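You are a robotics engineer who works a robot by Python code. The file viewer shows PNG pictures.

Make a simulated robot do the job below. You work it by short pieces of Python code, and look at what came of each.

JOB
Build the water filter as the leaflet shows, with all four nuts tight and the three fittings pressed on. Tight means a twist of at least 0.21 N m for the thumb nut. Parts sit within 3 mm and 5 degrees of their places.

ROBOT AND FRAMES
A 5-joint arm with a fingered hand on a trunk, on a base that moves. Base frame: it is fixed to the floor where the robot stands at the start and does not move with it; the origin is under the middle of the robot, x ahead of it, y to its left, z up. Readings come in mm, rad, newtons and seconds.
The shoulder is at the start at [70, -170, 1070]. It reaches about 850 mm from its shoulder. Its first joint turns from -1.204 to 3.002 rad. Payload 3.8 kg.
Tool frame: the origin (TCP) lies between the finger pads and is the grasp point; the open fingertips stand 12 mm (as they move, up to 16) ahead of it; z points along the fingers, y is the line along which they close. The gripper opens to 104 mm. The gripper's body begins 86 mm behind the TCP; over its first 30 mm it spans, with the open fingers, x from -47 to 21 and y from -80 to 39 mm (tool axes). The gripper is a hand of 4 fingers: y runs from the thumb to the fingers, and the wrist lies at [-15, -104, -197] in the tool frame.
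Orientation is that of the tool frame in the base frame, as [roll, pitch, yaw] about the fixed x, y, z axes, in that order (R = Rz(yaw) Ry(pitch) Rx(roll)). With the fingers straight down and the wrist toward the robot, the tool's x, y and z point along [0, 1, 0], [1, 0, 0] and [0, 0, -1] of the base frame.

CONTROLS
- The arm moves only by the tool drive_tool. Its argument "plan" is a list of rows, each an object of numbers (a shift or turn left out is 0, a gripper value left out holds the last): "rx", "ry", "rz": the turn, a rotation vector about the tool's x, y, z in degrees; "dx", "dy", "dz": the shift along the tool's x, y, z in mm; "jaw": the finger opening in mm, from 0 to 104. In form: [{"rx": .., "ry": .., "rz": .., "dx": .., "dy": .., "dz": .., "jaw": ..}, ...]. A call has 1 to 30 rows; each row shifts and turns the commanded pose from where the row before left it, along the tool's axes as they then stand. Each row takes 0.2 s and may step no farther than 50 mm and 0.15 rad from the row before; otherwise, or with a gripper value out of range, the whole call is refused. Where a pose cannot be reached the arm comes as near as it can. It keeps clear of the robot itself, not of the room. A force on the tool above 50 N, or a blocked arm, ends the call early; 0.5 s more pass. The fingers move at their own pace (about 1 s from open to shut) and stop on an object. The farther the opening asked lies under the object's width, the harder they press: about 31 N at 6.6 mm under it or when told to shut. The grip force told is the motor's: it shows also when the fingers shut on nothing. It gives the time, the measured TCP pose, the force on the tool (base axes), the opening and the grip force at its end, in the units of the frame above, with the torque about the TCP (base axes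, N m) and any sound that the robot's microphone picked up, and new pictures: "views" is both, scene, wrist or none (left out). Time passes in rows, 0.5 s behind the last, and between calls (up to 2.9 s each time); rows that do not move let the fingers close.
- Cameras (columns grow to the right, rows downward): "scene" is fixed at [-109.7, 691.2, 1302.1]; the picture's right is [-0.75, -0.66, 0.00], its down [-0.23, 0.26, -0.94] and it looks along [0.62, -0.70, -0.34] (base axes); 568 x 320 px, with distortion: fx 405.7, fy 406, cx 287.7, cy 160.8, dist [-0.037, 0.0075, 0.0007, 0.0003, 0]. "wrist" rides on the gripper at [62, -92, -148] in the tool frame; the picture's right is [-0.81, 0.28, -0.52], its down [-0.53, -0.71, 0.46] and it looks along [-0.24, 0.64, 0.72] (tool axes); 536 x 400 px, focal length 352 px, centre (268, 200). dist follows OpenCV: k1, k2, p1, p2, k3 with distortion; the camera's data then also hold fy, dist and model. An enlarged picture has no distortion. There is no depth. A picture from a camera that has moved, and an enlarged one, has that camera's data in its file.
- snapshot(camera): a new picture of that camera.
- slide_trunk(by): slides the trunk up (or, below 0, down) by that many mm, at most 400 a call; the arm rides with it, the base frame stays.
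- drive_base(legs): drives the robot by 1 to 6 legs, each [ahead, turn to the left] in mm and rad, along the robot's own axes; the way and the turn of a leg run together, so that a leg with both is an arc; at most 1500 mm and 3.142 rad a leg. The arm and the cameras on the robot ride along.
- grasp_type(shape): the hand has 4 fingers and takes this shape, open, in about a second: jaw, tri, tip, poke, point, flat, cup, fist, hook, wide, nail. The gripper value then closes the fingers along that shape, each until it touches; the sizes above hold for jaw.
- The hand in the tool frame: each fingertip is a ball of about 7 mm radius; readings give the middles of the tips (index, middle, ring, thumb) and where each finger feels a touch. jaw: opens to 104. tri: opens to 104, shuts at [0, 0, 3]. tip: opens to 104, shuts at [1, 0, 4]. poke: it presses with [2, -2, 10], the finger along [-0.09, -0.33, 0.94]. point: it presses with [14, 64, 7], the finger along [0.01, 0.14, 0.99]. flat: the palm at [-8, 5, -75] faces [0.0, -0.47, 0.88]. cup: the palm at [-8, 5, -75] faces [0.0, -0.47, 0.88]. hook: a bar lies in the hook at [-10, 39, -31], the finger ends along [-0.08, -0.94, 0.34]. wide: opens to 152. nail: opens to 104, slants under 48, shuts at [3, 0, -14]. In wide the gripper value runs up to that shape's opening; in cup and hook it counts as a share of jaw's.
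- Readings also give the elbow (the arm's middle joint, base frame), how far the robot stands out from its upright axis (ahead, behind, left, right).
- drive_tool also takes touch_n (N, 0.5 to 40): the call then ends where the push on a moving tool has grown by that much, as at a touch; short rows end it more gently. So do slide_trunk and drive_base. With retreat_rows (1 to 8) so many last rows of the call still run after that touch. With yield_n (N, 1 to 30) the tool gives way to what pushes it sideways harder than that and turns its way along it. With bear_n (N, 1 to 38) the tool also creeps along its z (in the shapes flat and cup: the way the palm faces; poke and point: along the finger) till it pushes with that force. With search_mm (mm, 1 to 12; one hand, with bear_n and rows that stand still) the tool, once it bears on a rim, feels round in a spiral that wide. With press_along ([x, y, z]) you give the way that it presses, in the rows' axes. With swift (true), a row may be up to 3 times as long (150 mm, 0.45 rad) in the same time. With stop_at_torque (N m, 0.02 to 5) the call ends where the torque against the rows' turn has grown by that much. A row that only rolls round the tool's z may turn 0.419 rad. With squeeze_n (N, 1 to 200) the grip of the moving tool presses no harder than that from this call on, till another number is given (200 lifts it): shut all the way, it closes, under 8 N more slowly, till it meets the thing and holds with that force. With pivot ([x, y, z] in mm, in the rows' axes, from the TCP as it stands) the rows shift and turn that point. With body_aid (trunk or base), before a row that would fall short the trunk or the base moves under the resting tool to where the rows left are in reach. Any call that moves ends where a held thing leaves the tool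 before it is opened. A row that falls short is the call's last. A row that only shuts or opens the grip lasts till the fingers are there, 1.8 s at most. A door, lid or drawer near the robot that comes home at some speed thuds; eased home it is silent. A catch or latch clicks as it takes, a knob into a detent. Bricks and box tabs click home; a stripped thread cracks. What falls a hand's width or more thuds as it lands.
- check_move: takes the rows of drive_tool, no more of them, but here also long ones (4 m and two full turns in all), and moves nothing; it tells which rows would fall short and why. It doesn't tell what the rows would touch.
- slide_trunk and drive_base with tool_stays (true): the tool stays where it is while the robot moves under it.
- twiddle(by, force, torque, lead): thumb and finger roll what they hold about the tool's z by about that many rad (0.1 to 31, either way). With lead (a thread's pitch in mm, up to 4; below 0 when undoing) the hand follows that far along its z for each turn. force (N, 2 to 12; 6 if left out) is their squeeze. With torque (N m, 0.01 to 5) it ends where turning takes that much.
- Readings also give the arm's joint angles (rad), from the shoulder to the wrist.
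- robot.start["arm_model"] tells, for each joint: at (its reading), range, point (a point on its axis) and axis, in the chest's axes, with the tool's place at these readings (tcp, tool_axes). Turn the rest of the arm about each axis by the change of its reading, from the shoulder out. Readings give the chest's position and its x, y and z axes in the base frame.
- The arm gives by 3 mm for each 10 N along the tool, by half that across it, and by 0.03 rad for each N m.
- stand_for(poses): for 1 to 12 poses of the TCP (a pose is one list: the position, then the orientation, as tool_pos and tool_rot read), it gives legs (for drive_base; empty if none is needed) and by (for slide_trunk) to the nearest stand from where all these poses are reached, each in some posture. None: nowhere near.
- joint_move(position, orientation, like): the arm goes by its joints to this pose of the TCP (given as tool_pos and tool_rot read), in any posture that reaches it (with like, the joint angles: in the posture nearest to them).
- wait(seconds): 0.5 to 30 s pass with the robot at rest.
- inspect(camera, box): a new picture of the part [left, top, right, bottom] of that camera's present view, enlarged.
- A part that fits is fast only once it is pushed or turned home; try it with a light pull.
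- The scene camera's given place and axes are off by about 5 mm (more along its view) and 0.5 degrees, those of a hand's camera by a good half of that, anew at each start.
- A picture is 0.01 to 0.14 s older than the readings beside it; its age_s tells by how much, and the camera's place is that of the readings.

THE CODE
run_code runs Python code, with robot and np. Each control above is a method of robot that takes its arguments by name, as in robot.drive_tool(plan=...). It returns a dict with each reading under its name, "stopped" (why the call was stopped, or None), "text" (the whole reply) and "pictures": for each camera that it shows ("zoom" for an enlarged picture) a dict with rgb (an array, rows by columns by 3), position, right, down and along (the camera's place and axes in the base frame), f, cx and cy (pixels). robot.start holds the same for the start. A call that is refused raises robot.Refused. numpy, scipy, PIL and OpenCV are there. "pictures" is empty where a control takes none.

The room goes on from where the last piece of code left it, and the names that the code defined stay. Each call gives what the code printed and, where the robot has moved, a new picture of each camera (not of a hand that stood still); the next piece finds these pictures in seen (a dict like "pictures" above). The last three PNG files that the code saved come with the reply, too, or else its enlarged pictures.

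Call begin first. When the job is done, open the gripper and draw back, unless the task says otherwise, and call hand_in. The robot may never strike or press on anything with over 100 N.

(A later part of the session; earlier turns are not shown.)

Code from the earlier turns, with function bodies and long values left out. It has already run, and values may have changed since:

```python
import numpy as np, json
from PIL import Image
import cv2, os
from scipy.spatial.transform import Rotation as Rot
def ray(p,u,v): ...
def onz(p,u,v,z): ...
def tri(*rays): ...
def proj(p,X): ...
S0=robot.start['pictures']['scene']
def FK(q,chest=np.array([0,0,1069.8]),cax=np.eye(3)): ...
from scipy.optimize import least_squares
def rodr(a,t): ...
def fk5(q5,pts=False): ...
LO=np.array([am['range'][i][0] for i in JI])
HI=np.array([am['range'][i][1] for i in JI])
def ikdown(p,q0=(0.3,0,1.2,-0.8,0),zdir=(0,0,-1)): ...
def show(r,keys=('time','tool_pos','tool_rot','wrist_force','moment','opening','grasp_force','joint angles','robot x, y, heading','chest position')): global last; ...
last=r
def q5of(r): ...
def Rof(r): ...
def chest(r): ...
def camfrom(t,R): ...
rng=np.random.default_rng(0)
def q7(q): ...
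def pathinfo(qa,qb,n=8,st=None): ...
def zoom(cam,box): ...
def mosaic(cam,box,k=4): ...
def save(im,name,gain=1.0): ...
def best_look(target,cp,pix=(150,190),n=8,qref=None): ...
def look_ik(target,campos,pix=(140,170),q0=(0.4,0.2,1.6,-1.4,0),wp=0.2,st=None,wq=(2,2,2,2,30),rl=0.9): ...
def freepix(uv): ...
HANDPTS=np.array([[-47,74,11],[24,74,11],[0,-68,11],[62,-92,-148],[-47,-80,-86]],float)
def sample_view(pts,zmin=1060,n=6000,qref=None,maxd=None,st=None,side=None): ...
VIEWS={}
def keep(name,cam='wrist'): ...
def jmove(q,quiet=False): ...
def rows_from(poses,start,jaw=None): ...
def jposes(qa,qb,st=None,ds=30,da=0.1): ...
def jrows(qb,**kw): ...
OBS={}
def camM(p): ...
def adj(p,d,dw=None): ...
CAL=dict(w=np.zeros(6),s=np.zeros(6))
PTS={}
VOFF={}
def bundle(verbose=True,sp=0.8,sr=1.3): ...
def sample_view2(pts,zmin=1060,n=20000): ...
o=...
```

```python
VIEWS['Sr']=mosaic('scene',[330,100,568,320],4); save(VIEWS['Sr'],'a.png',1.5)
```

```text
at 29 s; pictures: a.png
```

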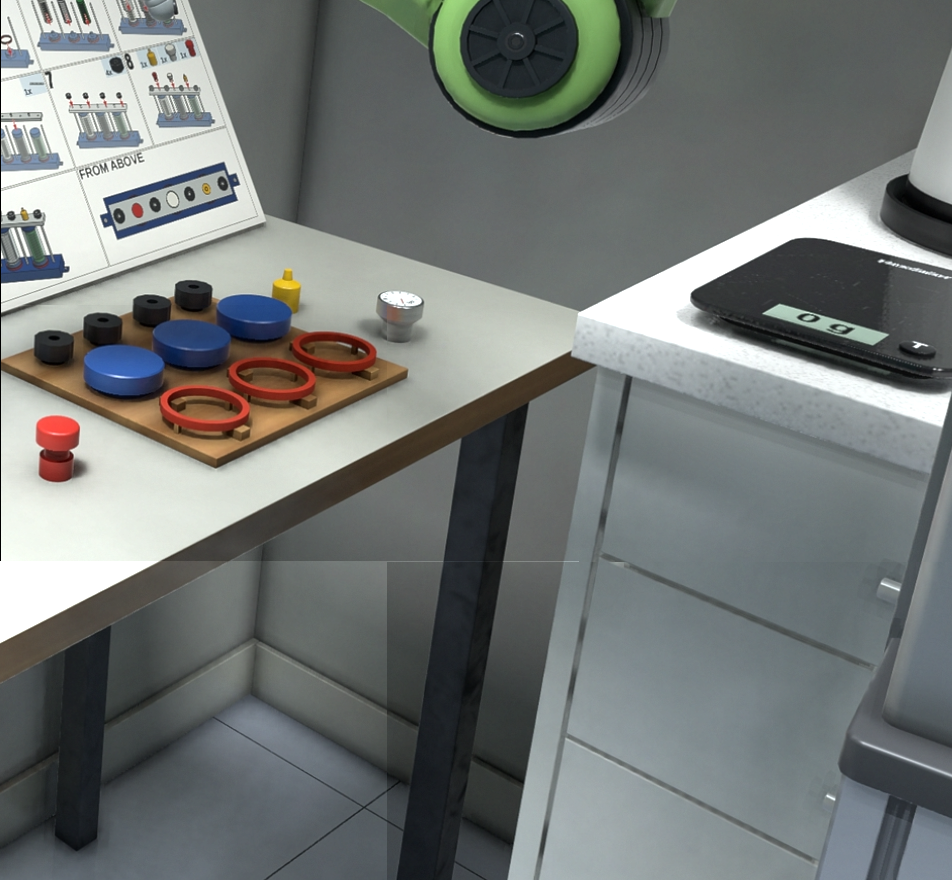

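```python
def C_(v):
    p=VIEWS[v] if isinstance(v,str) else v
    scene=np.linalg.norm(np.array(p['position'])-S0['position'])<1
    return adj(p,CAL['s']) if scene else adj(p,CAL['w'],VOFF.get(v) if isinstance(v,str) else None)
A=np.radians(-9.0); EX=np.array([np.cos(A),np.sin(A),0]); EY=np.array([-np.sin(A),np.cos(A),0])
def room(p): return np.array([p@EX,p@EY,p[2]]).round()
c=C_('Sr')
print('corner',room(onz(c,252,694,0)),'leg',room(onz(c,78,850,0)))
print('table',room(onz(c,0,642,800)),room(onz(c,570,356,800)),room(onz(c,575,312,800)),room(onz(c,270,217,800)))
for z in (820,850,880,900,920): print(z,room(onz(c,578,313,z)),room(onz(c,912,151,z)),room(onz(c,927,430,z)), onz(c,578,313,z).round())
c=C_(S0); print('tableFL',room(onz(c,74,222,800)),room(onz(c,132,318,800)),room(onz(c,228,318,800)))
```

```text
corner [ 836. -908.    0.] leg [ 778. -509.    0.]
table [303. 127. 800.] [ 299. -471.  800.] [ 340. -557.  800.] [ 637. -559.  800.]
820 [ 315. -508.  820.] [  315. -1183.   820.] [  71. -492.  820.] [ 232. -551.  820.]
850 [ 282. -435.  850.] [  282. -1068.   850.] [  53. -420.  850.] [ 211. -473.  850.]
880 [ 249. -361.  880.] [ 249. -953.  880.] [  35. -348.  880.] [ 189. -396.  880.]
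900 [ 227. -313.  900.] [ 227. -876.  900.] [  23. -300.  900.] [ 175. -344.  900.]
920 [ 205. -264.  920.] [ 205. -799.  920.] [  11. -252.  920.] [ 161. -293.  920.]
tableFL [837. 517. 800.] [395. 522. 800.] [290. 390. 800.]
at 29 s; pictures: none, as the robot has not moved
```

```python
qK=np.array([0.05,0.05,1.55,-1.97,0.0])
qK0=np.array([0.1,0.05,2.2,-1.97,0.0])
pathinfo(q5of(last),qK0,3);pathinfo(qK0,qK,6)
c,C=chest(last); t,R=fk5(qK); cam=camfrom(c+C@t,C@R); print(cam['position'],proj(cam,[[0,-309,200],[0,0,300],[0,309,200],[100,-340,500],[-272,-309,200]]))
print((c+C@t)+HANDPTS@(C@R).T)
```

```text
tcp [ 427. -110. 1095.] minz 1070.0 maxx 512.0 elbow [ 150. -118. 1123.] wrist [ 366. -141. 1308.]
tcp [ 415. -142. 1077.] minz 1047.0 maxx 492.0 elbow [ 142. -152. 1117.] wrist [ 366. -160. 1294.]
tcp [ 403. -175. 1062.] minz 1027.0 maxx 470.0 elbow [ 134. -186. 1116.] wrist [ 365. -179. 1282.]
tcp [ 403. -175. 1062.] minz 1027.0 maxx 470.0 elbow [ 134. -186. 1116.] wrist [ 365. -179. 1282.]
tcp [ 389. -177. 1024.] minz 981.0 maxx 451.0 elbow [ 130. -186. 1115.] wrist [ 382. -181. 1248.]
tcp [ 371. -179.  988.] minz 937.0 maxx 426.0 elbow [ 127. -186. 1114.] wrist [ 395. -182. 1211.]
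tcp [ 348. -180.  955.] minz 896.0 maxx 395.0 elbow [ 124. -186. 1114.] wrist [ 403. -184. 1172.]
tcp [ 320. -181.  925.] minz 860.0 maxx 375.0 elbow [ 120. -186. 1113.] wrist [ 405. -186. 1132.]
tcp [ 288. -182.  898.] minz 829.0 maxx 366.0 elbow [ 117. -186. 1113.] wrist [ 401. -188. 1092.]
[ 365.949 -112.856 1051.245] [[222.717 217.42 ]
 [ 99.317 165.956]
 [-19.379  74.342]
 [260.325 256.655]
 [170.879 288.303]]
[[ 317.997 -232.857  832.114]
 [ 318.173 -161.946  828.56 ]
 [ 243.299 -179.69   950.294]
 [ 365.949 -112.856 1051.245]
 [ 319.305 -223.75  1013.884]]
at 29 s; pictures: none, as the robot has not moved
```

```python
r=robot.slide_trunk(by=30); show(r)
qK=np.array([-0.2,0.03,2.0,-1.97,0.0])
pathinfo(q5of(last),qK0,3);pathinfo(qK0,qK,4)
c,C=chest(last); t,R=fk5(qK); cam=camfrom(c+C@t,C@R); print(cam['position'],proj(cam,[[0,-309,200],[0,0,300],[0,309,200],[100,-340,500],[-272,-309,200]]))
print((c+C@t)+HANDPTS@(C@R).T)
P=jposes(q5of(last),qK0)[1:]+jposes(qK0,qK)[1:]
print(robot.check_move(plan=rows_from(P,(np.array(last['tool_pos']),Rof(last))))['text'])
```

```text
time=30.5 | tool_pos=[427.0, -111.3, 1124.6] | tool_rot=[-2.968, 0.059, 1.999] | wrist_force=[-0.7, 0.2, 0.0] | moment=[-0.02, 0.03, -0.01] | opening=103.8 | grasp_force=0.1 | joint angles=[0.152, -0.148, 0.0, 2.243, 0.0, -1.943, -0.456] | robot x, y, heading=[-2.4, -0.4, -0.003] | chest position=[0.9, -0.3, 1480.2] | STOP: None
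tcp [ 427. -111. 1126.] minz 1101.0 maxx 512.0 elbow [ 151. -120. 1153.] wrist [ 366. -142. 1339.]
tcp [ 415. -143. 1107.] minz 1077.0 maxx 492.0 elbow [ 143. -153. 1148.] wrist [ 366. -160. 1325.]
tcp [ 403. -176. 1092.] minz 1057.0 maxx 470.0 elbow [ 134. -187. 1146.] wrist [ 365. -179. 1312.]
tcp [ 403. -176. 1092.] minz 1057.0 maxx 470.0 elbow [ 134. -187. 1146.] wrist [ 365. -179. 1312.]
tcp [ 357. -174. 1043.] minz 998.0 maxx 418.0 elbow [ 100. -184. 1141.] wrist [ 356. -179. 1267.]
tcp [ 303. -171. 1001.] minz 947.0 maxx 356.0 elbow [  66. -182. 1140.] wrist [ 339. -178. 1222.]
tcp [ 243. -169.  966.] minz 904.0 maxx 287.0 elbow [  32. -180. 1142.] wrist [ 315. -177. 1177.]
[ 287.45  -101.55  1132.153] [[209.48  249.685]
 [ 94.223 197.737]
 [-18.985 116.079]
 [254.103 271.436]
 [155.897 326.965]]
[[ 286.032 -217.28   905.609]
 [ 285.608 -146.312  903.518]
 [ 188.456 -167.838 1007.626]
 [ 287.45  -101.55  1132.153]
 [ 251.166 -212.23  1084.169]]
every row is in reach
fingertips at the last pose, as now bent (base frame): [[280.0, -162.0, 922.0], [280.0, -179.0, 921.0], [283.0, -196.0, 924.0], [201.0, -166.0, 1008.0]]
at 30 s; pictures: scene, wrist
```

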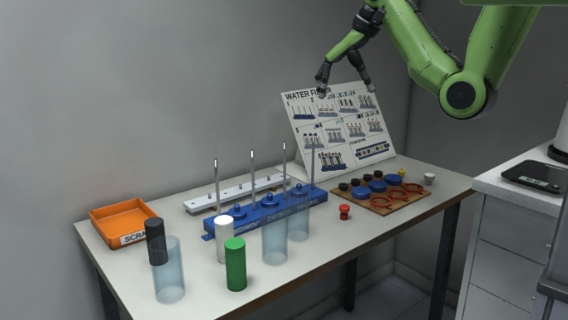

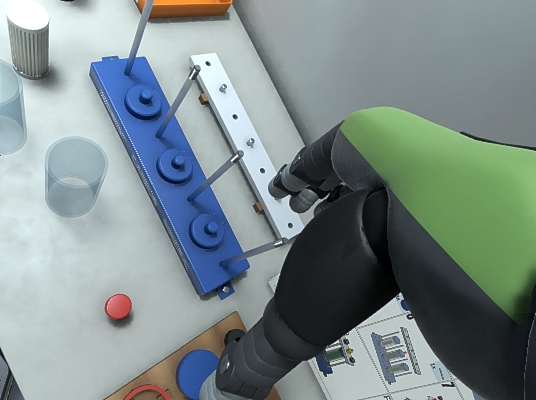

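```python
jrows(qK0); jrows(qK); keep('K1');
VIEWS['K1z']=mosaic('wrist',[0,0,400,400],2); save(VIEWS['K1z'],'a.png',1.3)
print(last['stands out'])
```

```text
time=31.9 | tool_pos=[403.6, -174.7, 1093.0] | tool_rot=[-2.826, 0.047, 1.56] | wrist_force=[-0.4, 0.0, 0.3] | moment=[0.03, 0.0, 0.02] | opening=103.8 | grasp_force=0.1 | joint angles=[0.105, 0.049, 0.0, 2.203, 0.0, -1.977, 0.005] | robot x, y, heading=[-2.4, -0.4, -0.003] | chest position=[0.5, -0.5, 1480.3] | STOP: None
time=34.5 | tool_pos=[243.6, -169.2, 964.0] | tool_rot=[-2.331, 0.03, 1.582] | wrist_force=[-0.3, 0.6, -0.3] | moment=[0.0, 0.01, 0.02] | opening=103.8 | grasp_force=0.1 | joint angles=[-0.197, 0.031, 0.0, 1.997, 0.0, -1.965, -0.005] | robot x, y, heading=[-2.4, -0.4, -0.003] | chest position=[-0.2, 0.1, 1479.8] | STOP: None
[358.0, 272.0, 309.0, 309.0]
at 35 s; pictures: scene, wrist, a.png
```

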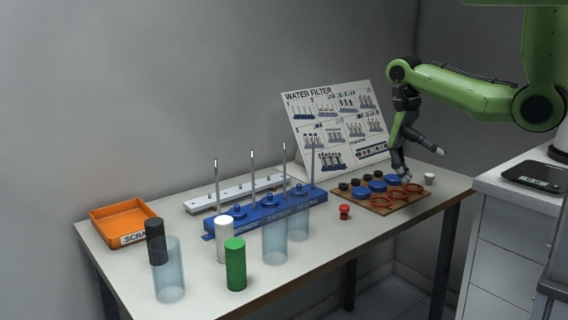

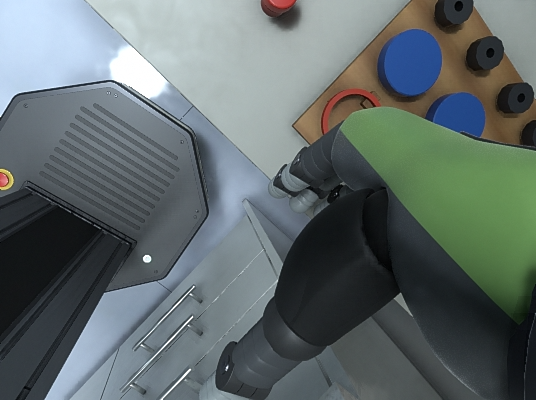

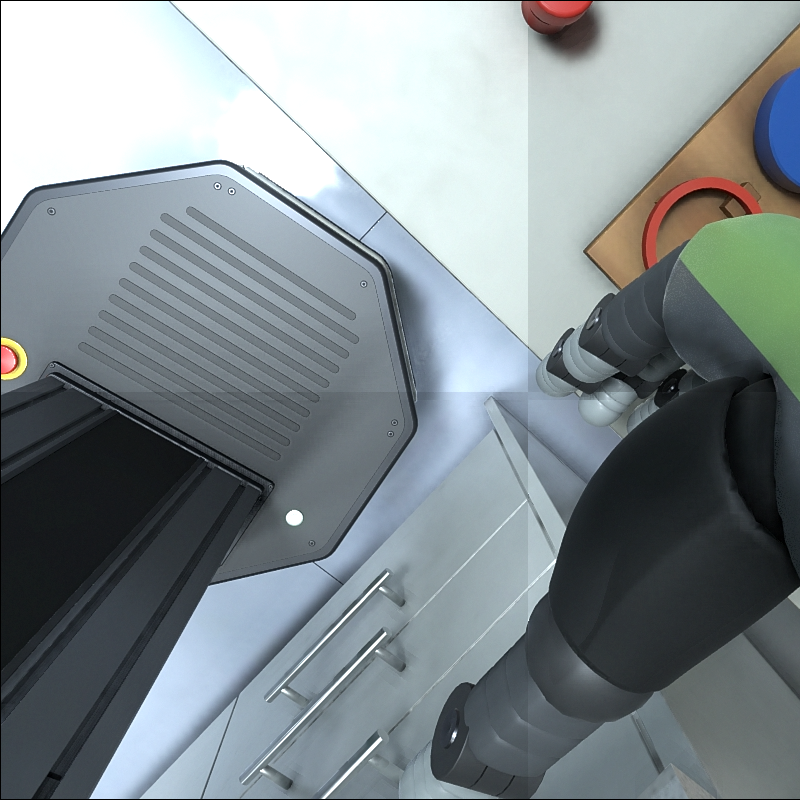

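```python
c=C_(VIEWS['K1z'])
for z in (150,200,250,300):
    print(z,[onz(c,u,v,z)[:2].round().tolist() for u,v in ((38,185),(228,158),(388,260),(418,425),(332,558))],'column',onz(c,50,375,z)[:2].round(),onz(c,270,493,z)[:2].round())
print('cab floor',room(onz(c,487,400,0)),room(onz(c,495,430,100)),room(onz(c,140,798,100)))
for z in (200,250,300,350): print(z,'handle',room(onz(c,387,572,z)),room(onz(c,267,697,z)),room(onz(c,397,598,z)))
```

```text
150 [[91.0, 282.0], [247.0, 125.0], [255.0, -103.0], [87.0, -262.0], [-145.0, -269.0]] column [-109.  162.] [-105. -145.]
200 [[101.0, 262.0], [249.0, 113.0], [257.0, -103.0], [97.0, -254.0], [-123.0, -260.0]] column [-89. 149.] [ -85. -143.]
250 [[111.0, 243.0], [251.0, 101.0], [259.0, -103.0], [108.0, -246.0], [-100.0, -252.0]] column [-68. 135.] [ -64. -141.]
300 [[121.0, 223.0], [253.0, 90.0], [261.0, -103.0], [118.0, -238.0], [-78.0, -244.0]] column [-48. 122.] [ -44. -139.]
cab floor [ 207. -329.    0.] [ 190. -346.  100.] [-609. -343.  100.]
200 handle [ -49. -347.  200.] [-296. -347.  200.] [ -70. -385.  200.]
250 handle [ -30. -332.  250.] [-264. -331.  250.] [ -50. -367.  250.]
300 handle [ -11. -316.  300.] [-231. -316.  300.] [ -30. -349.  300.]
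350 handle [   8. -300.  350.] [-199. -300.  350.] [ -10. -332.  350.]
at 35 s; pictures: none, as the robot has not moved
```

```python
jrows(qK0)
from scipy import ndimage as ndi
def mosaic(cam,box,k=4):
    rr=robot.snapshot(camera=cam); base=rr['pictures'][cam]
    H,Wd=base['rgb'].shape[:2]
    l,t,r_,b=box; l=max(l,0);t=max(t,0);r_=min(r_,Wd);b=min(b,H)
    f=base['f']*k; out=np.zeros((int((b-t)*k),int((r_-l)*k),3),np.float32)
    P=dict(position=base['position'],right=base['right'],down=base['down'],along=base['along'],f=f,cx=(base['cx']-l)*k,cy=(base['cy']-t)*k,st=last)
    have=np.zeros(out.shape[:2],bool)
    w,h=Wd/k,H/k; ov=6
    nx=max(1,int(np.ceil((r_-l-ov)/(w-ov))));ny=max(1,int(np.ceil((b-t-ov)/(h-ov))))
    for iy in range(ny):
        for ix in range(nx):
            x0=min(l+ix*(w-ov),Wd-w);y0=min(t+iy*(h-ov),H-h)
            z=zoom(cam,[x0,y0,x0+w,y0+h])
            s=f/z['f']
            M=np.array([[s,0,P['cx']-s*z['cx']],[0,s,P['cy']-s*z['cy']]])
            im=cv2.warpAffine(z['rgb'],M,(out.shape[1],out.shape[0]),flags=cv2.INTER_LINEAR).astype(np.float32)
            m=cv2.warpAffine(np.full(z['rgb'].shape[:2],255,np.uint8),M,(out.shape[1],out.shape[0]),flags=cv2.INTER_LINEAR)>254
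            o=m&have
            if o.sum()>50: im*=np.median((out[o].mean(1)+1)/(im[o].mean(1)+1))
            n=m&~have; out[n]=im[n]; have|=m
    g=np.percentile(out,99.5)
    if g>255: out*=255/g
    P['rgb']=np.clip(out,0,255).astype(np.uint8)
    return P
def circ(c,r,n=90,a0=0,a1=2*np.pi):
    a=np.linspace(a0,a1,n,endpoint=False); return np.c_[c[0]+r*np.cos(a),c[1]+r*np.sin(a),np.full(n,c[2])]
def overlay(p,curves,name=None,crop=None,scale=1,gain=1.0):
    im=np.clip(p['rgb']*float(gain),0,255).astype(np.uint8)
    if scale!=1: im=cv2.resize(im,None,fx=scale,fy=scale,interpolation=cv2.INTER_CUBIC)
    im=np.ascontiguousarray(im)
    cols=[(255,255,0),(0,255,0),(255,0,255),(0,255,255),(255,128,0)]
    for i,cu in enumerate(curves):
        for u,v in (proj(p,cu)+.5)*scale-.5:
            if abs(u)<1e4 and abs(v)<1e4: cv2.circle(im,(int(round(u*16)),int(round(v*16))),16 if len(cu)>3 else 40,cols[i%5],-1,cv2.LINE_AA,4)
    if crop is not None: l,t,r,b=[int(a*scale) for a in crop]; im=im[max(t,0):b,max(l,0):r]
    if name: Image.fromarray(im).save(name)
    return im
def edgepts(p,X,w=6,thr=4,sig=1.0):
    """X closed curve (n,3) -> measured pixel points, normals, valid"""
    if '_g' not in p or p.get('_sig')!=sig: p['_g']=ndi.gaussian_filter(p['rgb'].astype(np.float32),(sig,sig,0)); p['_sig']=sig
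    uv=proj(p,X); T=np.roll(uv,-1,0)-np.roll(uv,1,0); T/=np.linalg.norm(T,axis=1)[:,None]; N=np.c_[T[:,1],-T[:,0]]
    s=np.arange(-w,w+.01,.25); Q=uv[:,None,:]+s[None,:,None]*N[:,None,:]
    I=np.stack([ndi.map_coordinates(p['_g'][...,k],[Q[...,1],Q[...,0]],order=1,mode='nearest') for k in range(3)],-1)
    G=np.linalg.norm(np.gradient(I,.25,axis=1),axis=2)
    j=G.argmax(1); ok=(G.max(1)>thr)&(j>0)&(j<len(s)-1)
    H,Wd=p['rgb'].shape[:2]; ok&=(uv[:,0]>w+2)&(uv[:,0]<Wd-w-2)&(uv[:,1]>w+2)&(uv[:,1]<H-w-2)
    return uv+s[j][:,None]*N,N,ok
def fitcirc(ps,c,r,free='xyr',ws=(12,6,3),thr=3,mask=None,verbose=True):
    x=np.array([*c,r],float); fi=['xyzr'.index(a) for a in free]
    for w in ws:
        E=[edgepts(p,circ(x[:3],x[3],120),w,thr) for p in ps]
        if mask is not None: E=[(q,N,ok&mask(i,q)) for i,(q,N,ok) in enumerate(E)]
        def f(y):
            z=x.copy(); z[fi]=y
            return np.concatenate([((proj(p,circ(z[:3],z[3],120))-q)*N).sum(1)[ok] for p,(q,N,ok) in zip(ps,E)])
        s=least_squares(f,x[fi],loss='cauchy',f_scale=max(w/5,.5)); x[fi]=s.x
    if verbose: print(x.round(2),'inl',(abs(s.fun)<1).sum(),'/',120*len(ps))
    return x
F1,F2,SF,B1,SB=[C_(v) for v in ('F1z','F2z','Sf','B1z','Sboard')]
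cur=[]
for n in ('sp1','sp2','sp3'):
    x=fitcirc([F1],[*PTS[n][:2],842],26); cur+=[circ(x[:3],x[3]),circ([*x[:2],830],x[3]),circ(PTS[n],9,30)]
overlay(F2,cur,'a.png',crop=(400,200,1100,1100)); overlay(SF,cur,'b.png',crop=(250,280,900,600),scale=2)
```

```text
time=36.8 | tool_pos=[402.1, -176.0, 1091.6] | tool_rot=[-2.817, 0.05, 1.564] | wrist_force=[0.4, -0.2, 0.3] | moment=[0.01, -0.01, 0.02] | opening=103.8 | grasp_force=0.0 | joint angles=[0.106, 0.051, 0.0, 2.194, 0.0, -1.979, 0.003] | robot x, y, heading=[-2.4, -0.4, -0.003] | chest position=[0.1, 0.2, 1479.8] | STOP: None
[580.03 109.69 842.    24.2 ] inl 99 / 120
[564.45  10.96 842.    24.28] inl 114 / 120
[549.   -87.26 842.    24.57] inl 89 / 120
at 37 s; pictures: scene, wrist, a.png, b.png
```

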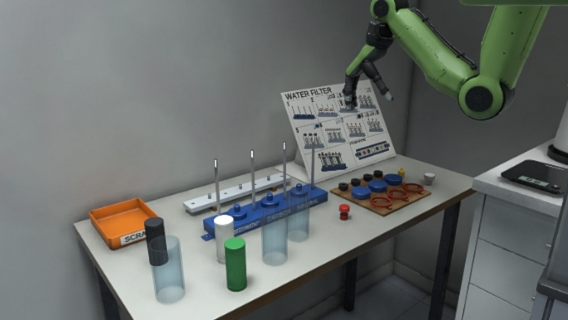

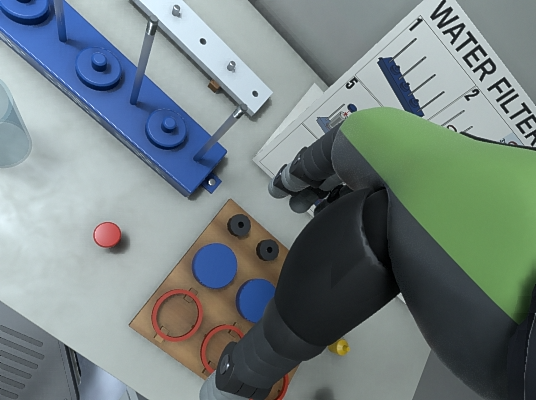

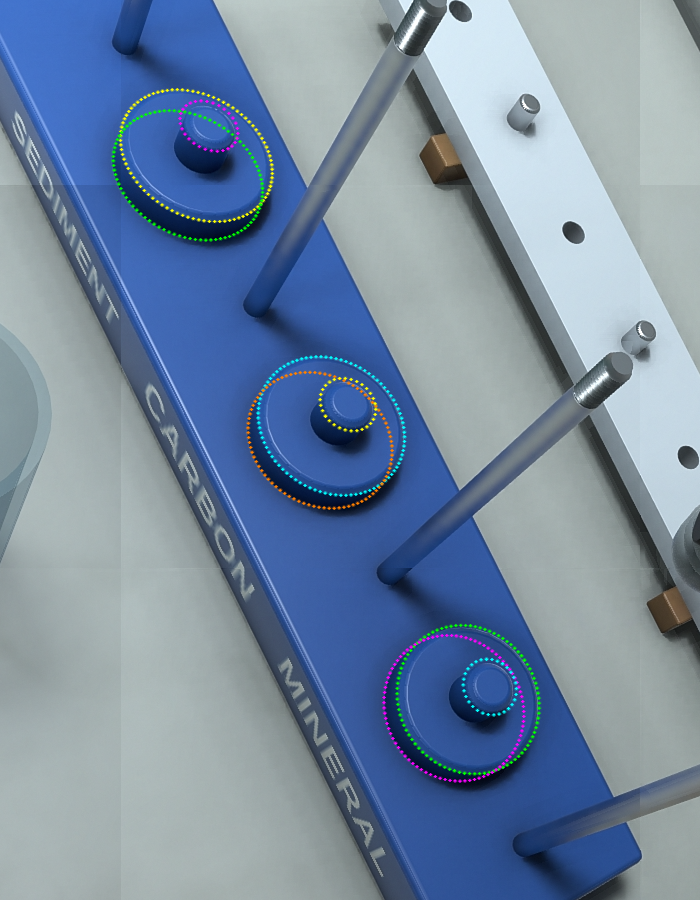

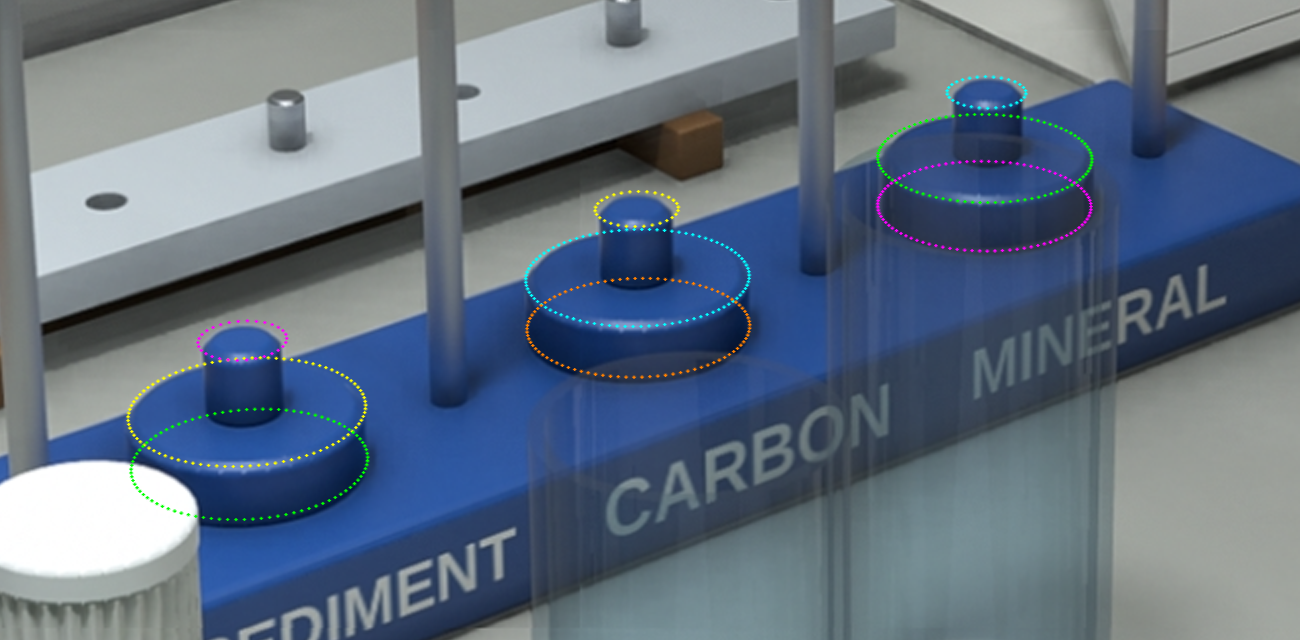

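```python
VIEWS['K0z']=mosaic('wrist',[40,0,380,400],4); save(VIEWS['K0z'],'a.png')
```

```text
at 37 s; pictures: a.png
```

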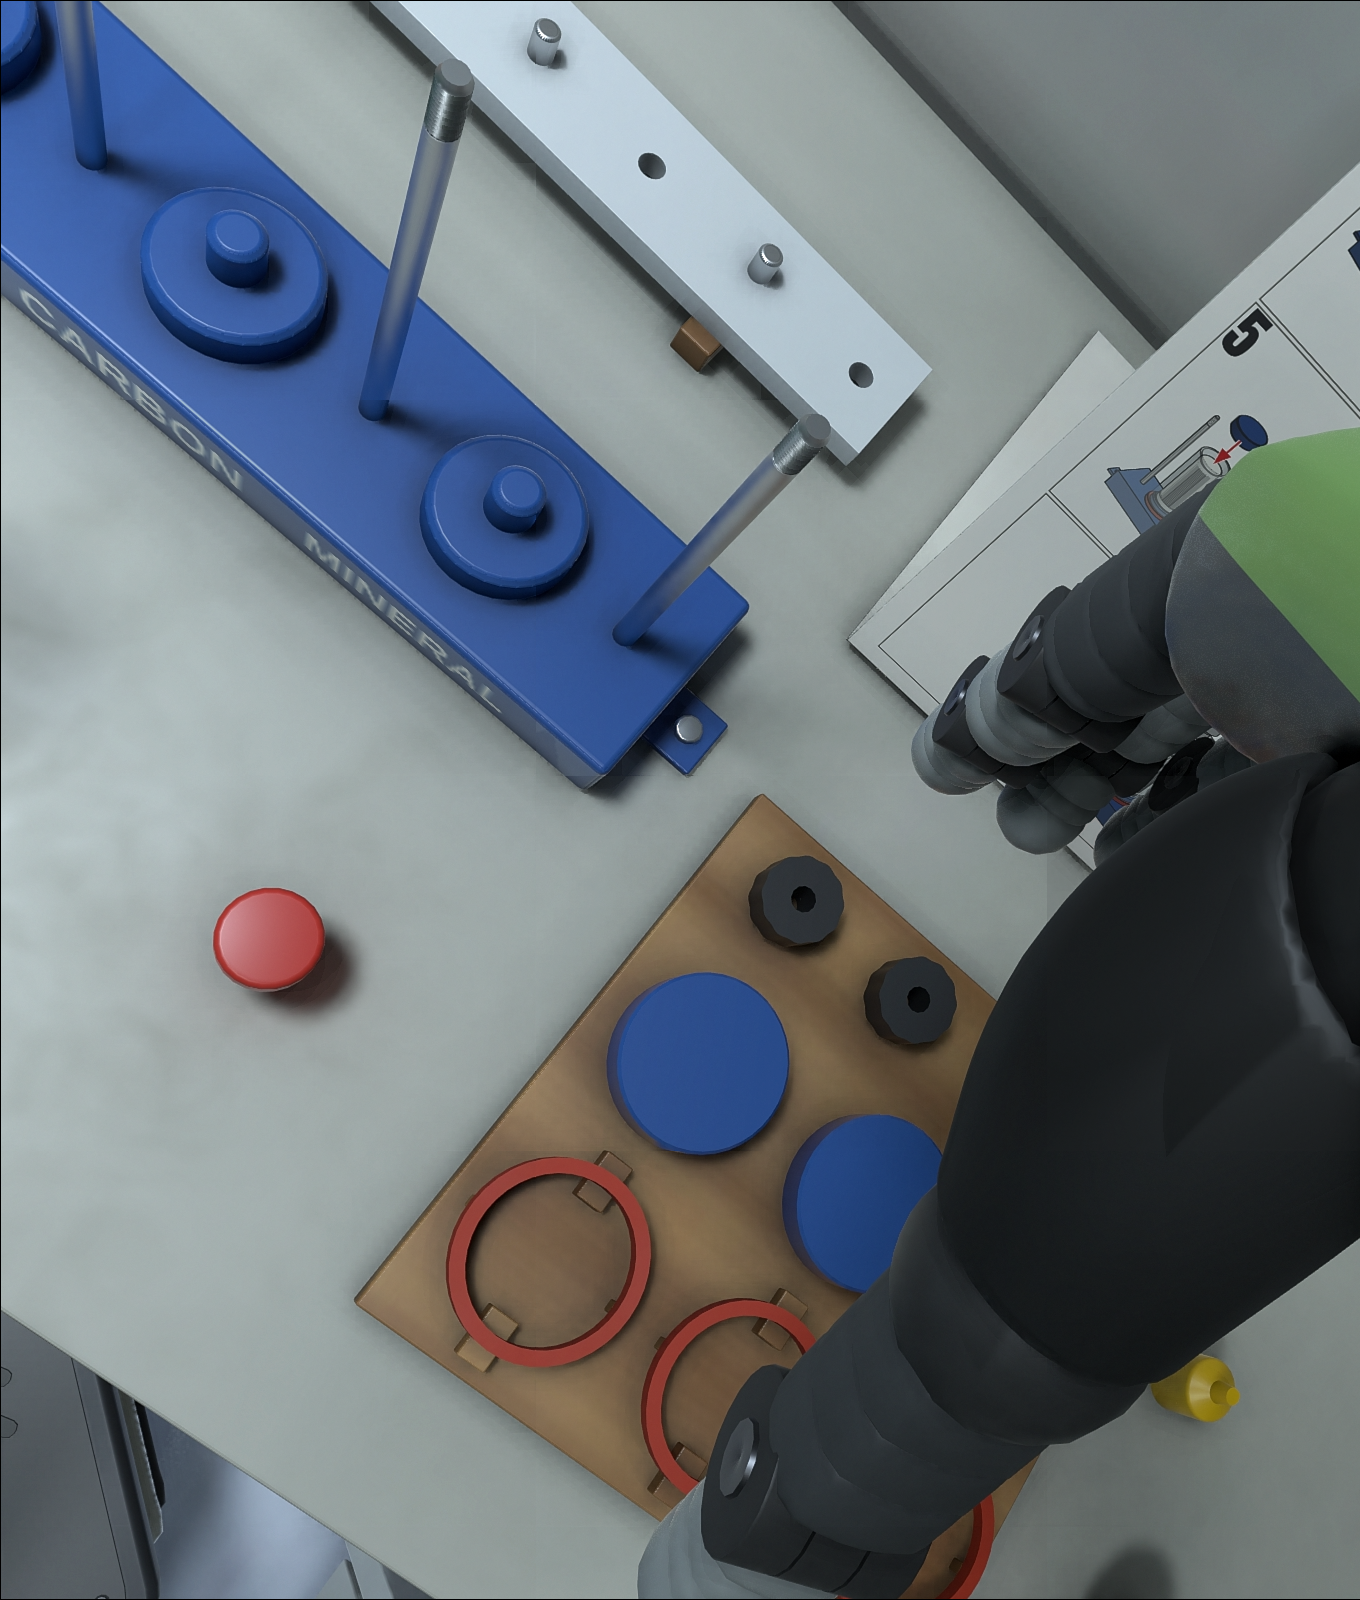

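```python
OBS['K0z']=dict(rod3=(454,73),rod4=(816,429),sp2=(237,233),sp3=(519,489),st2=(546,29),st3=(770,255),h3=(651,165),h4=(860,374),bcRF=(851,458),bcRB=(932,370),scrR=(690,729),red=(269,937),n1=(803,898),n2=(918,999),bdLB=(763,795),bdLF=(357,1301),yel=(1232,1396))
bundle()
F1,F2,SF,B1,SB,K0=[C_(v) for v in ('F1z','F2z','Sf','B1z','Sboard','K0z')]
R1=tri(ray(B1,276,803),ray(K0,549,1262),ray(SB,367,245))[0]
R2=tri(ray(B1,585,822),ray(SB,467,202))[0];R3=tri(ray(B1,855,838),ray(SB,561,162))[0]
C1=tri(ray(B1,354,538),ray(K0,704,1063),ray(SB,245,181))[0];C2=tri(ray(B1,661,575),ray(SB,347,142))[0];C3=tri(ray(B1,939,601),ray(SB,440,104))[0]
print(R1,R2,R3,C1,C2,C3)
xo=fitcirc([B1,K0,SB],R1,30,'xyzr',ws=(6,4,3)); xi=fitcirc([B1,K0,SB],R1,25,'xyzr',ws=(6,4,3)); xc=fitcirc([B1,K0,SB],C1,28,'xyzr',ws=(6,4,3))
cur=[circ(xo[:3],xo[3]),circ(xi[:3],xi[3]),circ(xo[:3]-[0,0,6],xo[3]),circ(xc[:3],xc[3]),circ(xc[:3]-[0,0,16],xc[3]),circ(PTS['n1'],15,40),circ(PTS['n1']-[0,0,14],15,40),circ(PTS['red'],14,40),circ([*PTS['red'][:2],800],11,40)]
overlay(SB,cur,'a.png',scale=2); overlay(K0,cur,'b.png',crop=(180,780,980,1420),scale=1.5)
```

```text
wrist [ 0.614 -1.191  2.41   1.622  2.095  0.255] +- [1.553 1.222 2.115 2.321 2.378 2.43 ]
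scene [-0.781 -3.34   0.819 -5.548 -4.955  2.149] +- [2.657 3.05  3.904 2.69  2.611 2.5  ]
F1z rms 0.72 max bcRF 2.5 [-0.068  0.199  0.728  0.443 -0.372 -1.136]
B1z rms 0.37 max bdRF 0.8 [ 0.128 -0.143 -0.895 -0.114 -1.202 -0.004]
F2z rms 0.99 max sp2 1.7 [ 0.558 -0.214  0.505 -0.845  0.767  0.537]
Sf rms 0.89 max bcRF 2.5 
Sboard rms 0.78 max bdRF 1.3 
K0z rms 1.36 max bcRF 4.8 [-0.671  0.172 -0.442 -0.336  0.374  0.486]
bcLB [753.9 151.2 826. ] [2.  1.9 2.5]
bcLF [705.2 158.9 825.7] [1.8 1.8 2.4]
bcRB [ 700.5 -179.9  827. ] [1.8 1.7 2.8]
bcRF [ 651.8 -172.   824.4] [1.6 1.6 2.6]
bdLB [ 530.1 -206.7  806. ] [1.3 1.4 2.4]
bdLF [ 333.5 -175.2  805.8] [1.2 1.3 2.4]
bdRF [ 298.6 -392.4  805.4] [1.5 1.7 2.6]
h1 [726.6 137.9 826.3] [1.9 1.8 2.4]
h2 [710.9  39.1 826.4] [1.8 1.7 2.4]
h3 [695.1 -59.7 826.9] [1.7 1.6 2.6]
h4 [ 679.8 -158.3  826.2] [1.6 1.6 2.5]
n1 [ 500.5 -231.8  825.3] [1.2 1.4 2.4]
n2 [ 492.3 -284.   825.5] [1.3 1.4 2.4]
n3 [ 483.8 -340.1  825. ] [1.4 1.5 2.6]
n4 [ 475.5 -389.   825.1] [1.4 1.6 2.6]
red [407.2 -99.9 836.1] [1.1 1.2 2.3]
rod1 [588.1 159.4 991.5] [1.4 1.6 2.2]
rod2 [572.7  60.8 991.3] [1.3 1.4 2.2]
rod3 [556.9 -37.8 990.8] [1.2 1.3 2.2]
rod4 [ 541.2 -136.9  990.5] [1.2 1.3 2.3]
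scrR [ 536.2 -173.6  805.8] [1.3 1.4 2.4]
sp1 [580.3 110.2 859.9] [1.4 1.6 2.3]
sp2 [564.6  11.5 859.9] [1.3 1.4 2.3]
sp3 [549.3 -87.  859.2] [1.2 1.3 2.3]
st1 [718.4  88.3 838.9] [1.8 1.7 2.4]
st2 [702.8 -10.2 838.9] [1.7 1.6 2.4]
st3 [ 687.2 -108.9  838.5] [1.6 1.6 2.5]
yel [ 427.7 -452.9  833.1] [1.5 1.8 2.6]
[ 366.598 -216.159  820.159] [ 355.341 -289.406  819.798] [ 343.405 -362.438  819.338] [ 438.135 -227.547  826.545] [ 426.361 -300.668  826.229] [ 416.177 -376.103  825.597]
[ 367.07 -216.66  819.99   29.49] inl 312 / 360
[ 367.05 -216.67  819.95   24.95] inl 329 / 360
[ 437.83 -227.34  826.92   27.7 ] inl 224 / 360
at 37 s; pictures: a.png, b.png
```

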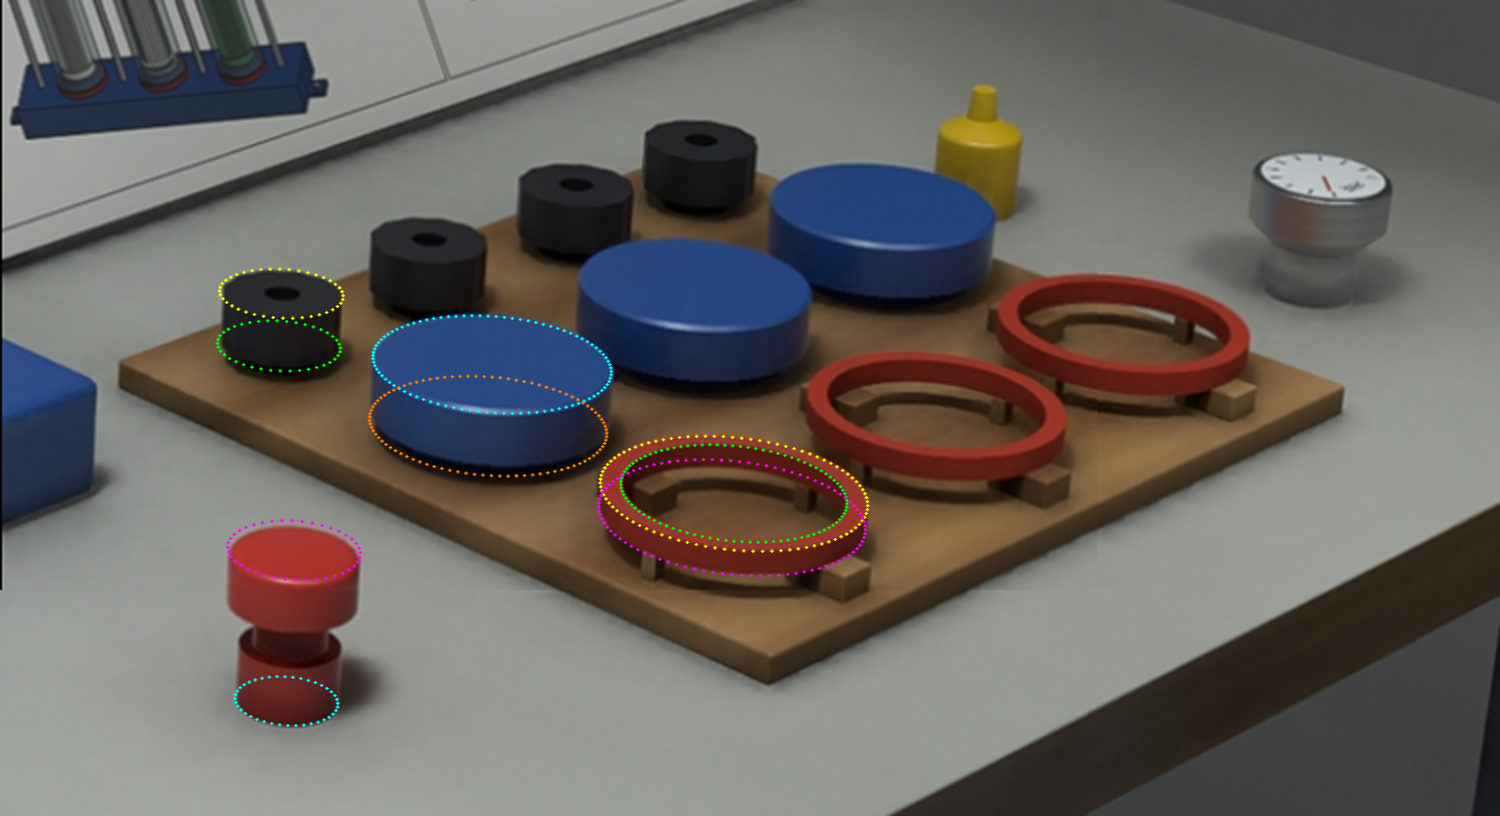

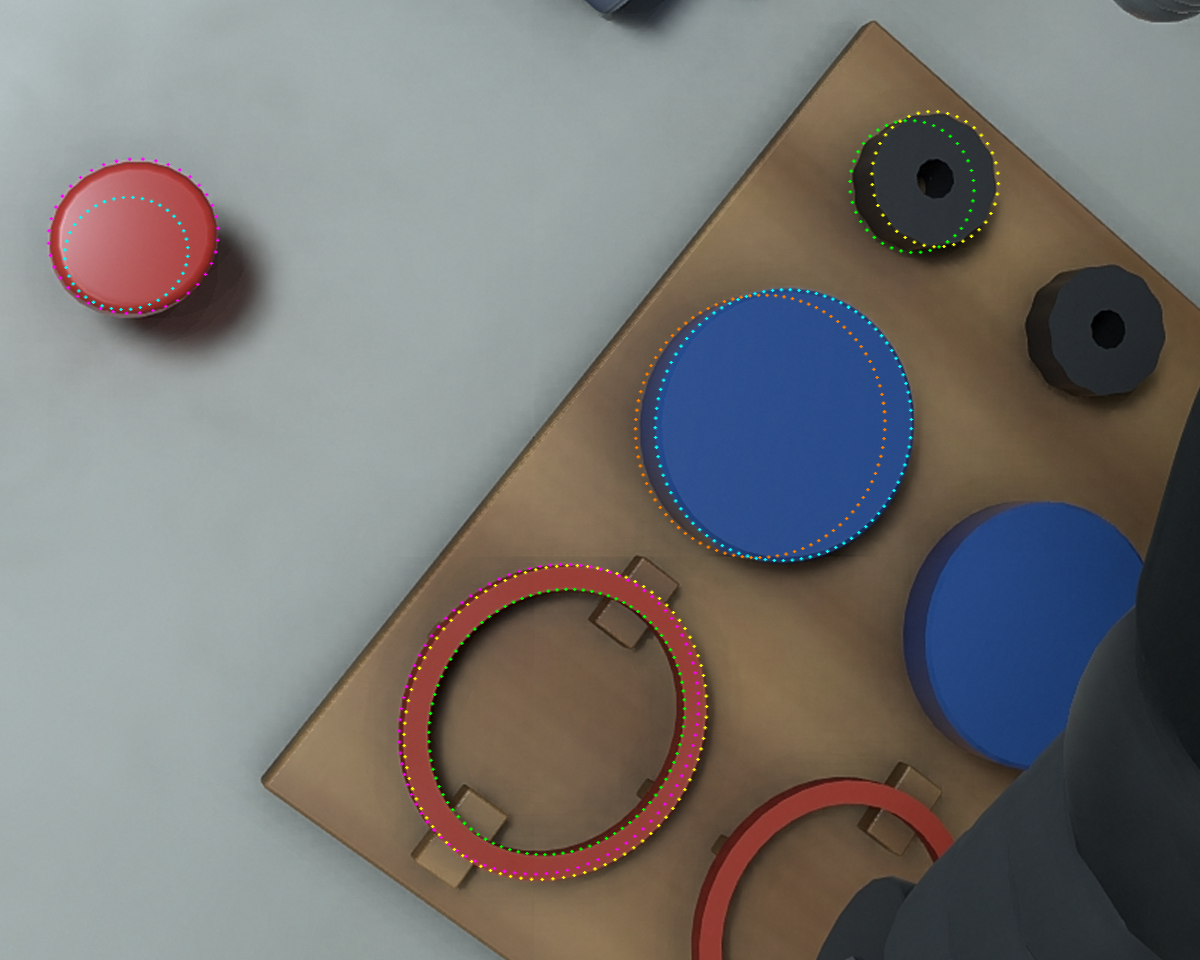

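```python
del OBS['K0z']['bcRF']; bundle(False)
def Rz(a): return np.array([[np.cos(a),-np.sin(a),0],[np.sin(a),np.cos(a),0],[0,0,1]])
def Rdown(yaw_deg):
    a=np.radians(yaw_deg); y=np.array([np.cos(a),np.sin(a),0]); z=np.array([0,0,-1.]); return np.stack([np.cross(y,z),y,z],1)
def yaw_of(R): return np.degrees(np.arctan2(R[1,1],R[0,1]))
def solve_stand(P,R,base,zc,q0=(0.2,0.3,1.7,-1.3,0),h0=None):
    P=np.array(P,float); c=np.array([*base,zc])
    if h0 is None: h0=np.arctan2(*(P-c)[[1,0]])+0.4
    def f(x):
        t,Rq=fk5(x[:5]); H=Rz(x[5])
        return np.r_[c+H@t-P,300*Rot.from_matrix((H@Rq).T@R).as_rotvec()]
    r=least_squares(f,np.r_[q0,h0],bounds=(np.r_[LO+.03,-4],np.r_[HI-.03,4]))
    return r.x[:5],np.degrees(r.x[5]),np.sqrt(2*r.cost)
T=dict(ring1=([367,-217,817],-54),ring2=([355,-289,817],-54),ring3=([343,-362,817],-54),s1=([580,110,835],-9),s2=([564,11,835],-9),s3=([549,-87,835],-9),
 cap1=([438,-227,820],-54),cap3=([416,-376,820],-54),n1=([500,-232,818],-20),n4=([475,-389,818],-40),yel=([428,-453,815],-50),gauge=([335,-462,825],-55),red=([407,-100,830],-30),
 tube1=([478,366,900],30),black=([592,320,890],20),green=([405,265,890],15),tube3=([432,45,900],-10),bar=([703,-10,820],-9),barp=([564,11,985],-9),r1=([588,159,990],0),r4=([541,-137,990],-25))
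for base in ([40,150],[60,110]):
    print(base)
    for n,(P,yw) in T.items():
        s=''
        for dz in (380,480):
            q,h,e=solve_stand(P,Rdown(yw),base,P[2]+dz); s+=f' | h={h:6.1f} e={e:5.1f} q={q.round(2)}'
        print(f'{n:6s}',s)
```

```text
wrist [ 0.825 -1.381  2.396  0.675  1.98   0.196] +- [1.559 1.227 2.114 2.318 2.371 2.43 ]
scene [-0.992 -2.209  0.352 -4.446 -4.699  1.442] +- [2.656 3.038 3.903 2.694 2.607 2.5  ]
F1z rms 0.38 max sp3 0.8 [-0.063  0.213  0.761  0.306 -0.532 -0.754]
B1z rms 0.38 max bdRF 0.7 [ 0.078 -0.139 -0.969 -0.203 -1.2   -0.119]
F2z rms 0.97 max sp2 1.7 [ 0.497 -0.221  0.517 -0.73   0.694  0.515]
Sf rms 0.68 max sp1 1.2 
Sboard rms 0.77 max bdRF 1.2 
K0z rms 0.73 max bdLF 1.3 [-0.551  0.147 -0.398 -0.159  0.616  0.291]
[40, 150]
ring1   | h=  -7.9 e=  0.0 q=[-0.19  0.55  2.35 -1.75  1.03] | h=  10.5 e=  0.0 q=[-0.73  0.91  2.16 -1.35  1.78]
ring2   | h= -22.3 e=  0.0 q=[ 0.04  0.37  2.15 -1.65  0.64] | h= -13.4 e=  0.0 q=[-0.21  0.52  1.96 -1.3   0.94]
ring3   | h= -34.7 e=  0.0 q=[ 0.26  0.21  1.89 -1.54  0.35] | h= -30.5 e=  0.0 q=[ 0.12  0.27  1.7  -1.22  0.46]
s1      | h=  31.3 e=  0.0 q=[ 0.    0.45  2.17 -1.7   0.81] | h=  41.1 e=  0.0 q=[-0.28  0.61  1.98 -1.35  1.15]
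s2      | h=  12.5 e=  0.0 q=[ 0.1   0.25  2.11 -1.61  0.43] | h=  19.0 e=  0.0 q=[-0.09  0.36  1.91 -1.26  0.63]
s3      | h=  -9.0 e=  0.0 q=[ 0.26 -0.    1.92 -1.53 -0.  ] | h=  -9.0 e=  0.0 q=[ 0.16 -0.    1.68 -1.2  -0.  ]
cap1    | h=  -5.0 e=  0.0 q=[-0.01  0.52  2.16 -1.74  0.97] | h=   4.3 e=  0.0 q=[-0.29  0.65  1.97 -1.41  1.3 ]
cap3    | h= -27.5 e=  0.0 q=[ 0.36  0.28  1.71 -1.49  0.44] | h= -23.3 e=  0.0 q=[ 0.23  0.33  1.52 -1.19  0.55]
n1      | h= -30.1 e=  0.0 q=[ 0.4  -0.11  1.69 -1.46 -0.17] | h= -32.3 e=  0.0 q=[ 0.34 -0.13  1.42 -1.13 -0.21]
n4      | h= -36.1 e=  0.0 q=[ 0.61  0.04  1.34 -1.31  0.06] | h= -35.5 e=  0.0 q=[ 0.57  0.05  1.06 -0.99  0.07]
yel     | h= -38.6 e=  0.0 q=[ 0.65  0.12  1.26 -1.28  0.16] | h= -36.9 e=  0.0 q=[ 0.6   0.14  0.99 -0.96  0.19]
gauge   | h= -46.7 e=  0.0 q=[ 0.55  0.09  1.45 -1.36  0.12] | h= -45.4 e=  0.0 q=[ 0.48  0.1   1.2  -1.04  0.15]
red     | h=   5.9 e=  0.2 q=[-0.34  0.54  2.48 -1.67  0.93] | h=  17.5 e= 19.0 q=[-0.65  0.76  2.24 -1.29  1.38]
tube1   | h=  60.2 e=  0.0 q=[-0.11  0.39  2.32 -1.67  0.68] | h=  79.5 e=  2.2 q=[-0.64  0.83  2.15 -1.24  1.46]
black   | h=  44.9 e=  0.0 q=[ 0.18  0.28  1.99 -1.59  0.47] | h=  50.5 e=  0.0 q=[ 0.01  0.36  1.8  -1.26  0.63]
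green   | h=  56.8 e= 48.7 q=[-0.37  0.46  2.48 -1.71  0.97] | h=  84.4 e= 44.9 q=[-0.99  0.93  2.37 -1.45  1.99]
tube3   | h=  20.4 e= 25.2 q=[-0.31  0.39  2.48 -1.66  0.74] | h=  33.2 e= 33.9 q=[-0.63  0.64  2.3  -1.32  1.22]
bar     | h=   8.7 e=  0.0 q=[ 0.51  0.18  1.5  -1.39  0.27] | h=  11.4 e=  0.0 q=[ 0.42  0.21  1.28 -1.09  0.33]
barp    | h=  12.5 e=  0.0 q=[ 0.1   0.25  2.11 -1.61  0.43] | h=  19.0 e=  0.0 q=[-0.09  0.36  1.91 -1.26  0.63]
r1      | h=  33.4 e=  0.0 q=[ 0.06  0.38  2.13 -1.65  0.67] | h=  42.0 e=  0.0 q=[-0.19  0.52  1.94 -1.31  0.95]
r4      | h=  -3.7 e=  0.0 q=[ 0.2   0.24  1.97 -1.57  0.4 ] | h=   1.3 e=  0.0 q=[ 0.04  0.31  1.78 -1.24  0.54]
[60, 110]
ring1   | h=  -0.6 e=  3.9 q=[-0.4   0.67  2.48 -1.79  1.29] | h=  22.7 e= 12.5 q=[-1.05  1.08  2.26 -1.38  2.26]
ring2   | h= -17.0 e=  0.0 q=[-0.13  0.46  2.32 -1.7   0.82] | h=   2.2 e=  0.0 q=[-0.67  0.87  2.14 -1.28  1.61]
ring3   | h= -31.6 e=  0.0 q=[ 0.12  0.26  2.08 -1.61  0.44] | h= -25.3 e=  0.0 q=[-0.07  0.36  1.89 -1.26  0.63]
s1      | h=  39.6 e=  0.0 q=[-0.1   0.54  2.26 -1.76  1.01] | h=  51.3 e=  0.0 q=[-0.44  0.72  2.06 -1.4   1.44]
s2      | h=  21.7 e=  0.0 q=[-0.03  0.37  2.24 -1.66  0.65] | h=  33.5 e=  0.0 q=[-0.36  0.6   2.06 -1.29  1.07]
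s3      | h=  -0.5 e=  0.0 q=[ 0.13  0.1   2.1  -1.59  0.17] | h=   2.4 e=  0.0 q=[-0.01  0.15  1.88 -1.23  0.25]
cap1    | h=   0.6 e=  0.0 q=[-0.17  0.59  2.31 -1.81  1.16] | h=  13.1 e=  0.0 q=[-0.54  0.77  2.11 -1.45  1.62]
cap3    | h= -24.7 e=  0.0 q=[ 0.23  0.32  1.91 -1.57  0.53] | h= -19.1 e=  0.0 q=[ 0.06  0.39  1.72 -1.26  0.69]
n1      | h= -23.7 e=  0.0 q=[ 0.26 -0.04  1.91 -1.53 -0.07] | h= -24.7 e=  0.0 q=[ 0.18 -0.06  1.66 -1.19 -0.09]
n4      | h= -32.7 e=  0.0 q=[ 0.47  0.08  1.59 -1.41  0.12] | h= -31.3 e=  0.0 q=[ 0.38  0.09  1.36 -1.1   0.14]
yel     | h= -36.5 e=  0.0 q=[ 0.5   0.14  1.52 -1.39  0.21] | h= -34.4 e=  0.0 q=[ 0.42  0.17  1.29 -1.08  0.25]
gauge   | h= -45.2 e=  0.0 q=[ 0.41  0.11  1.67 -1.45  0.16] | h= -43.3 e=  0.0 q=[ 0.32  0.13  1.45 -1.14  0.2 ]
red     | h=   7.2 e= 29.7 q=[-0.34  0.46  2.48 -1.69  0.9 ] | h=  25.8 e= 36.0 q=[-0.79  0.82  2.32 -1.37  1.61]
tube1   | h=  69.4 e=  0.0 q=[-0.16  0.49  2.34 -1.71  0.89] | h=  91.2 e=  1.5 q=[-0.79  0.97  2.16 -1.28  1.82]
black   | h=  53.1 e=  0.0 q=[ 0.13  0.37  2.04 -1.63  0.63] | h=  60.2 e=  0.0 q=[-0.09  0.47  1.85 -1.3   0.86]
green   | h=  70.7 e= 55.4 q=[-0.45  0.59  2.48 -1.79  1.3 ] | h= 100.3 e= 39.5 q=[-1.12  0.94  2.37 -1.52  2.31]
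tube3   | h=  26.1 e= 49.7 q=[-0.35  0.39  2.48 -1.68  0.83] | h=  50.6 e= 48.3 q=[-0.87  0.84  2.37 -1.42  1.73]
bar     | h=  15.2 e=  0.0 q=[ 0.4   0.25  1.67 -1.47  0.4 ] | h=  19.0 e=  0.0 q=[ 0.27  0.3   1.47 -1.17  0.49]
barp    | h=  21.7 e=  0.0 q=[-0.03  0.37  2.24 -1.66  0.65] | h=  33.5 e=  0.0 q=[-0.36  0.6   2.06 -1.29  1.07]
r1      | h=  42.0 e=  0.0 q=[-0.04  0.48  2.21 -1.71  0.87] | h=  52.8 e=  0.0 q=[-0.35  0.65  2.02 -1.36  1.25]
r4      | h=   3.4 e=  0.0 q=[ 0.06  0.33  2.14 -1.64  0.57] | h=  11.7 e=  0.0 q=[-0.18  0.47  1.95 -1.29  0.84]
at 37 s; pictures: none, as the robot has not moved
```

```python
r=robot.drive_base(legs=[[120,0.52],[110,0]]); show(r); print(r['text'])
```

```text
time=39.6 | tool_pos=[643.8, 131.8, 1092.0] | tool_rot=[-2.822, 0.049, 2.084] | wrist_force=[-0.1, -0.1, 0.5] | moment=[0.0, -0.02, 0.0] | opening=103.8 | grasp_force=0.0 | joint angles=[0.103, 0.051, 0.0, 2.194, 0.0, -1.974, 0.003] | robot x, y, heading=[209.7, 85.0, 0.52] | chest position=[206.7, 83.0, 1479.5] | STOP: None
time: 39.6
tool_pos: [643.8, 131.8, 1092.0]
tool_rot: [-2.822, 0.049, 2.084]
wrist_force: [-0.1, -0.1, 0.5]
moment: [0.0, -0.02, 0.0]
opening: 103.8
grasp_force: 0.0
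shape: jaw
fingertips: [[5.9, 58.0, 3.4], [-10.7, 59.3, 3.6], [-28.0, 59.2, 0.2], [-0.8, -58.7, 2.2]]
joint angles: [0.103, 0.051, 0.0, 2.194, 0.0, -1.974, 0.003]
elbow: [419.1, -12.6, 1147.0]
trunk travel left (down, up): [-932.0, 8.0]
robot x, y, heading: [209.7, 85.0, 0.52]
stands out: [485.0, 272.0, 309.0, 309.0]
chest position: [206.7, 83.0, 1479.5]
chest axes: [[0.8663, 0.4995, 0.0028], [-0.4995, 0.8663, 0.0001], [-0.0024, -0.0015, 1.0]]
at 40 s; pictures: scene, wrist
```

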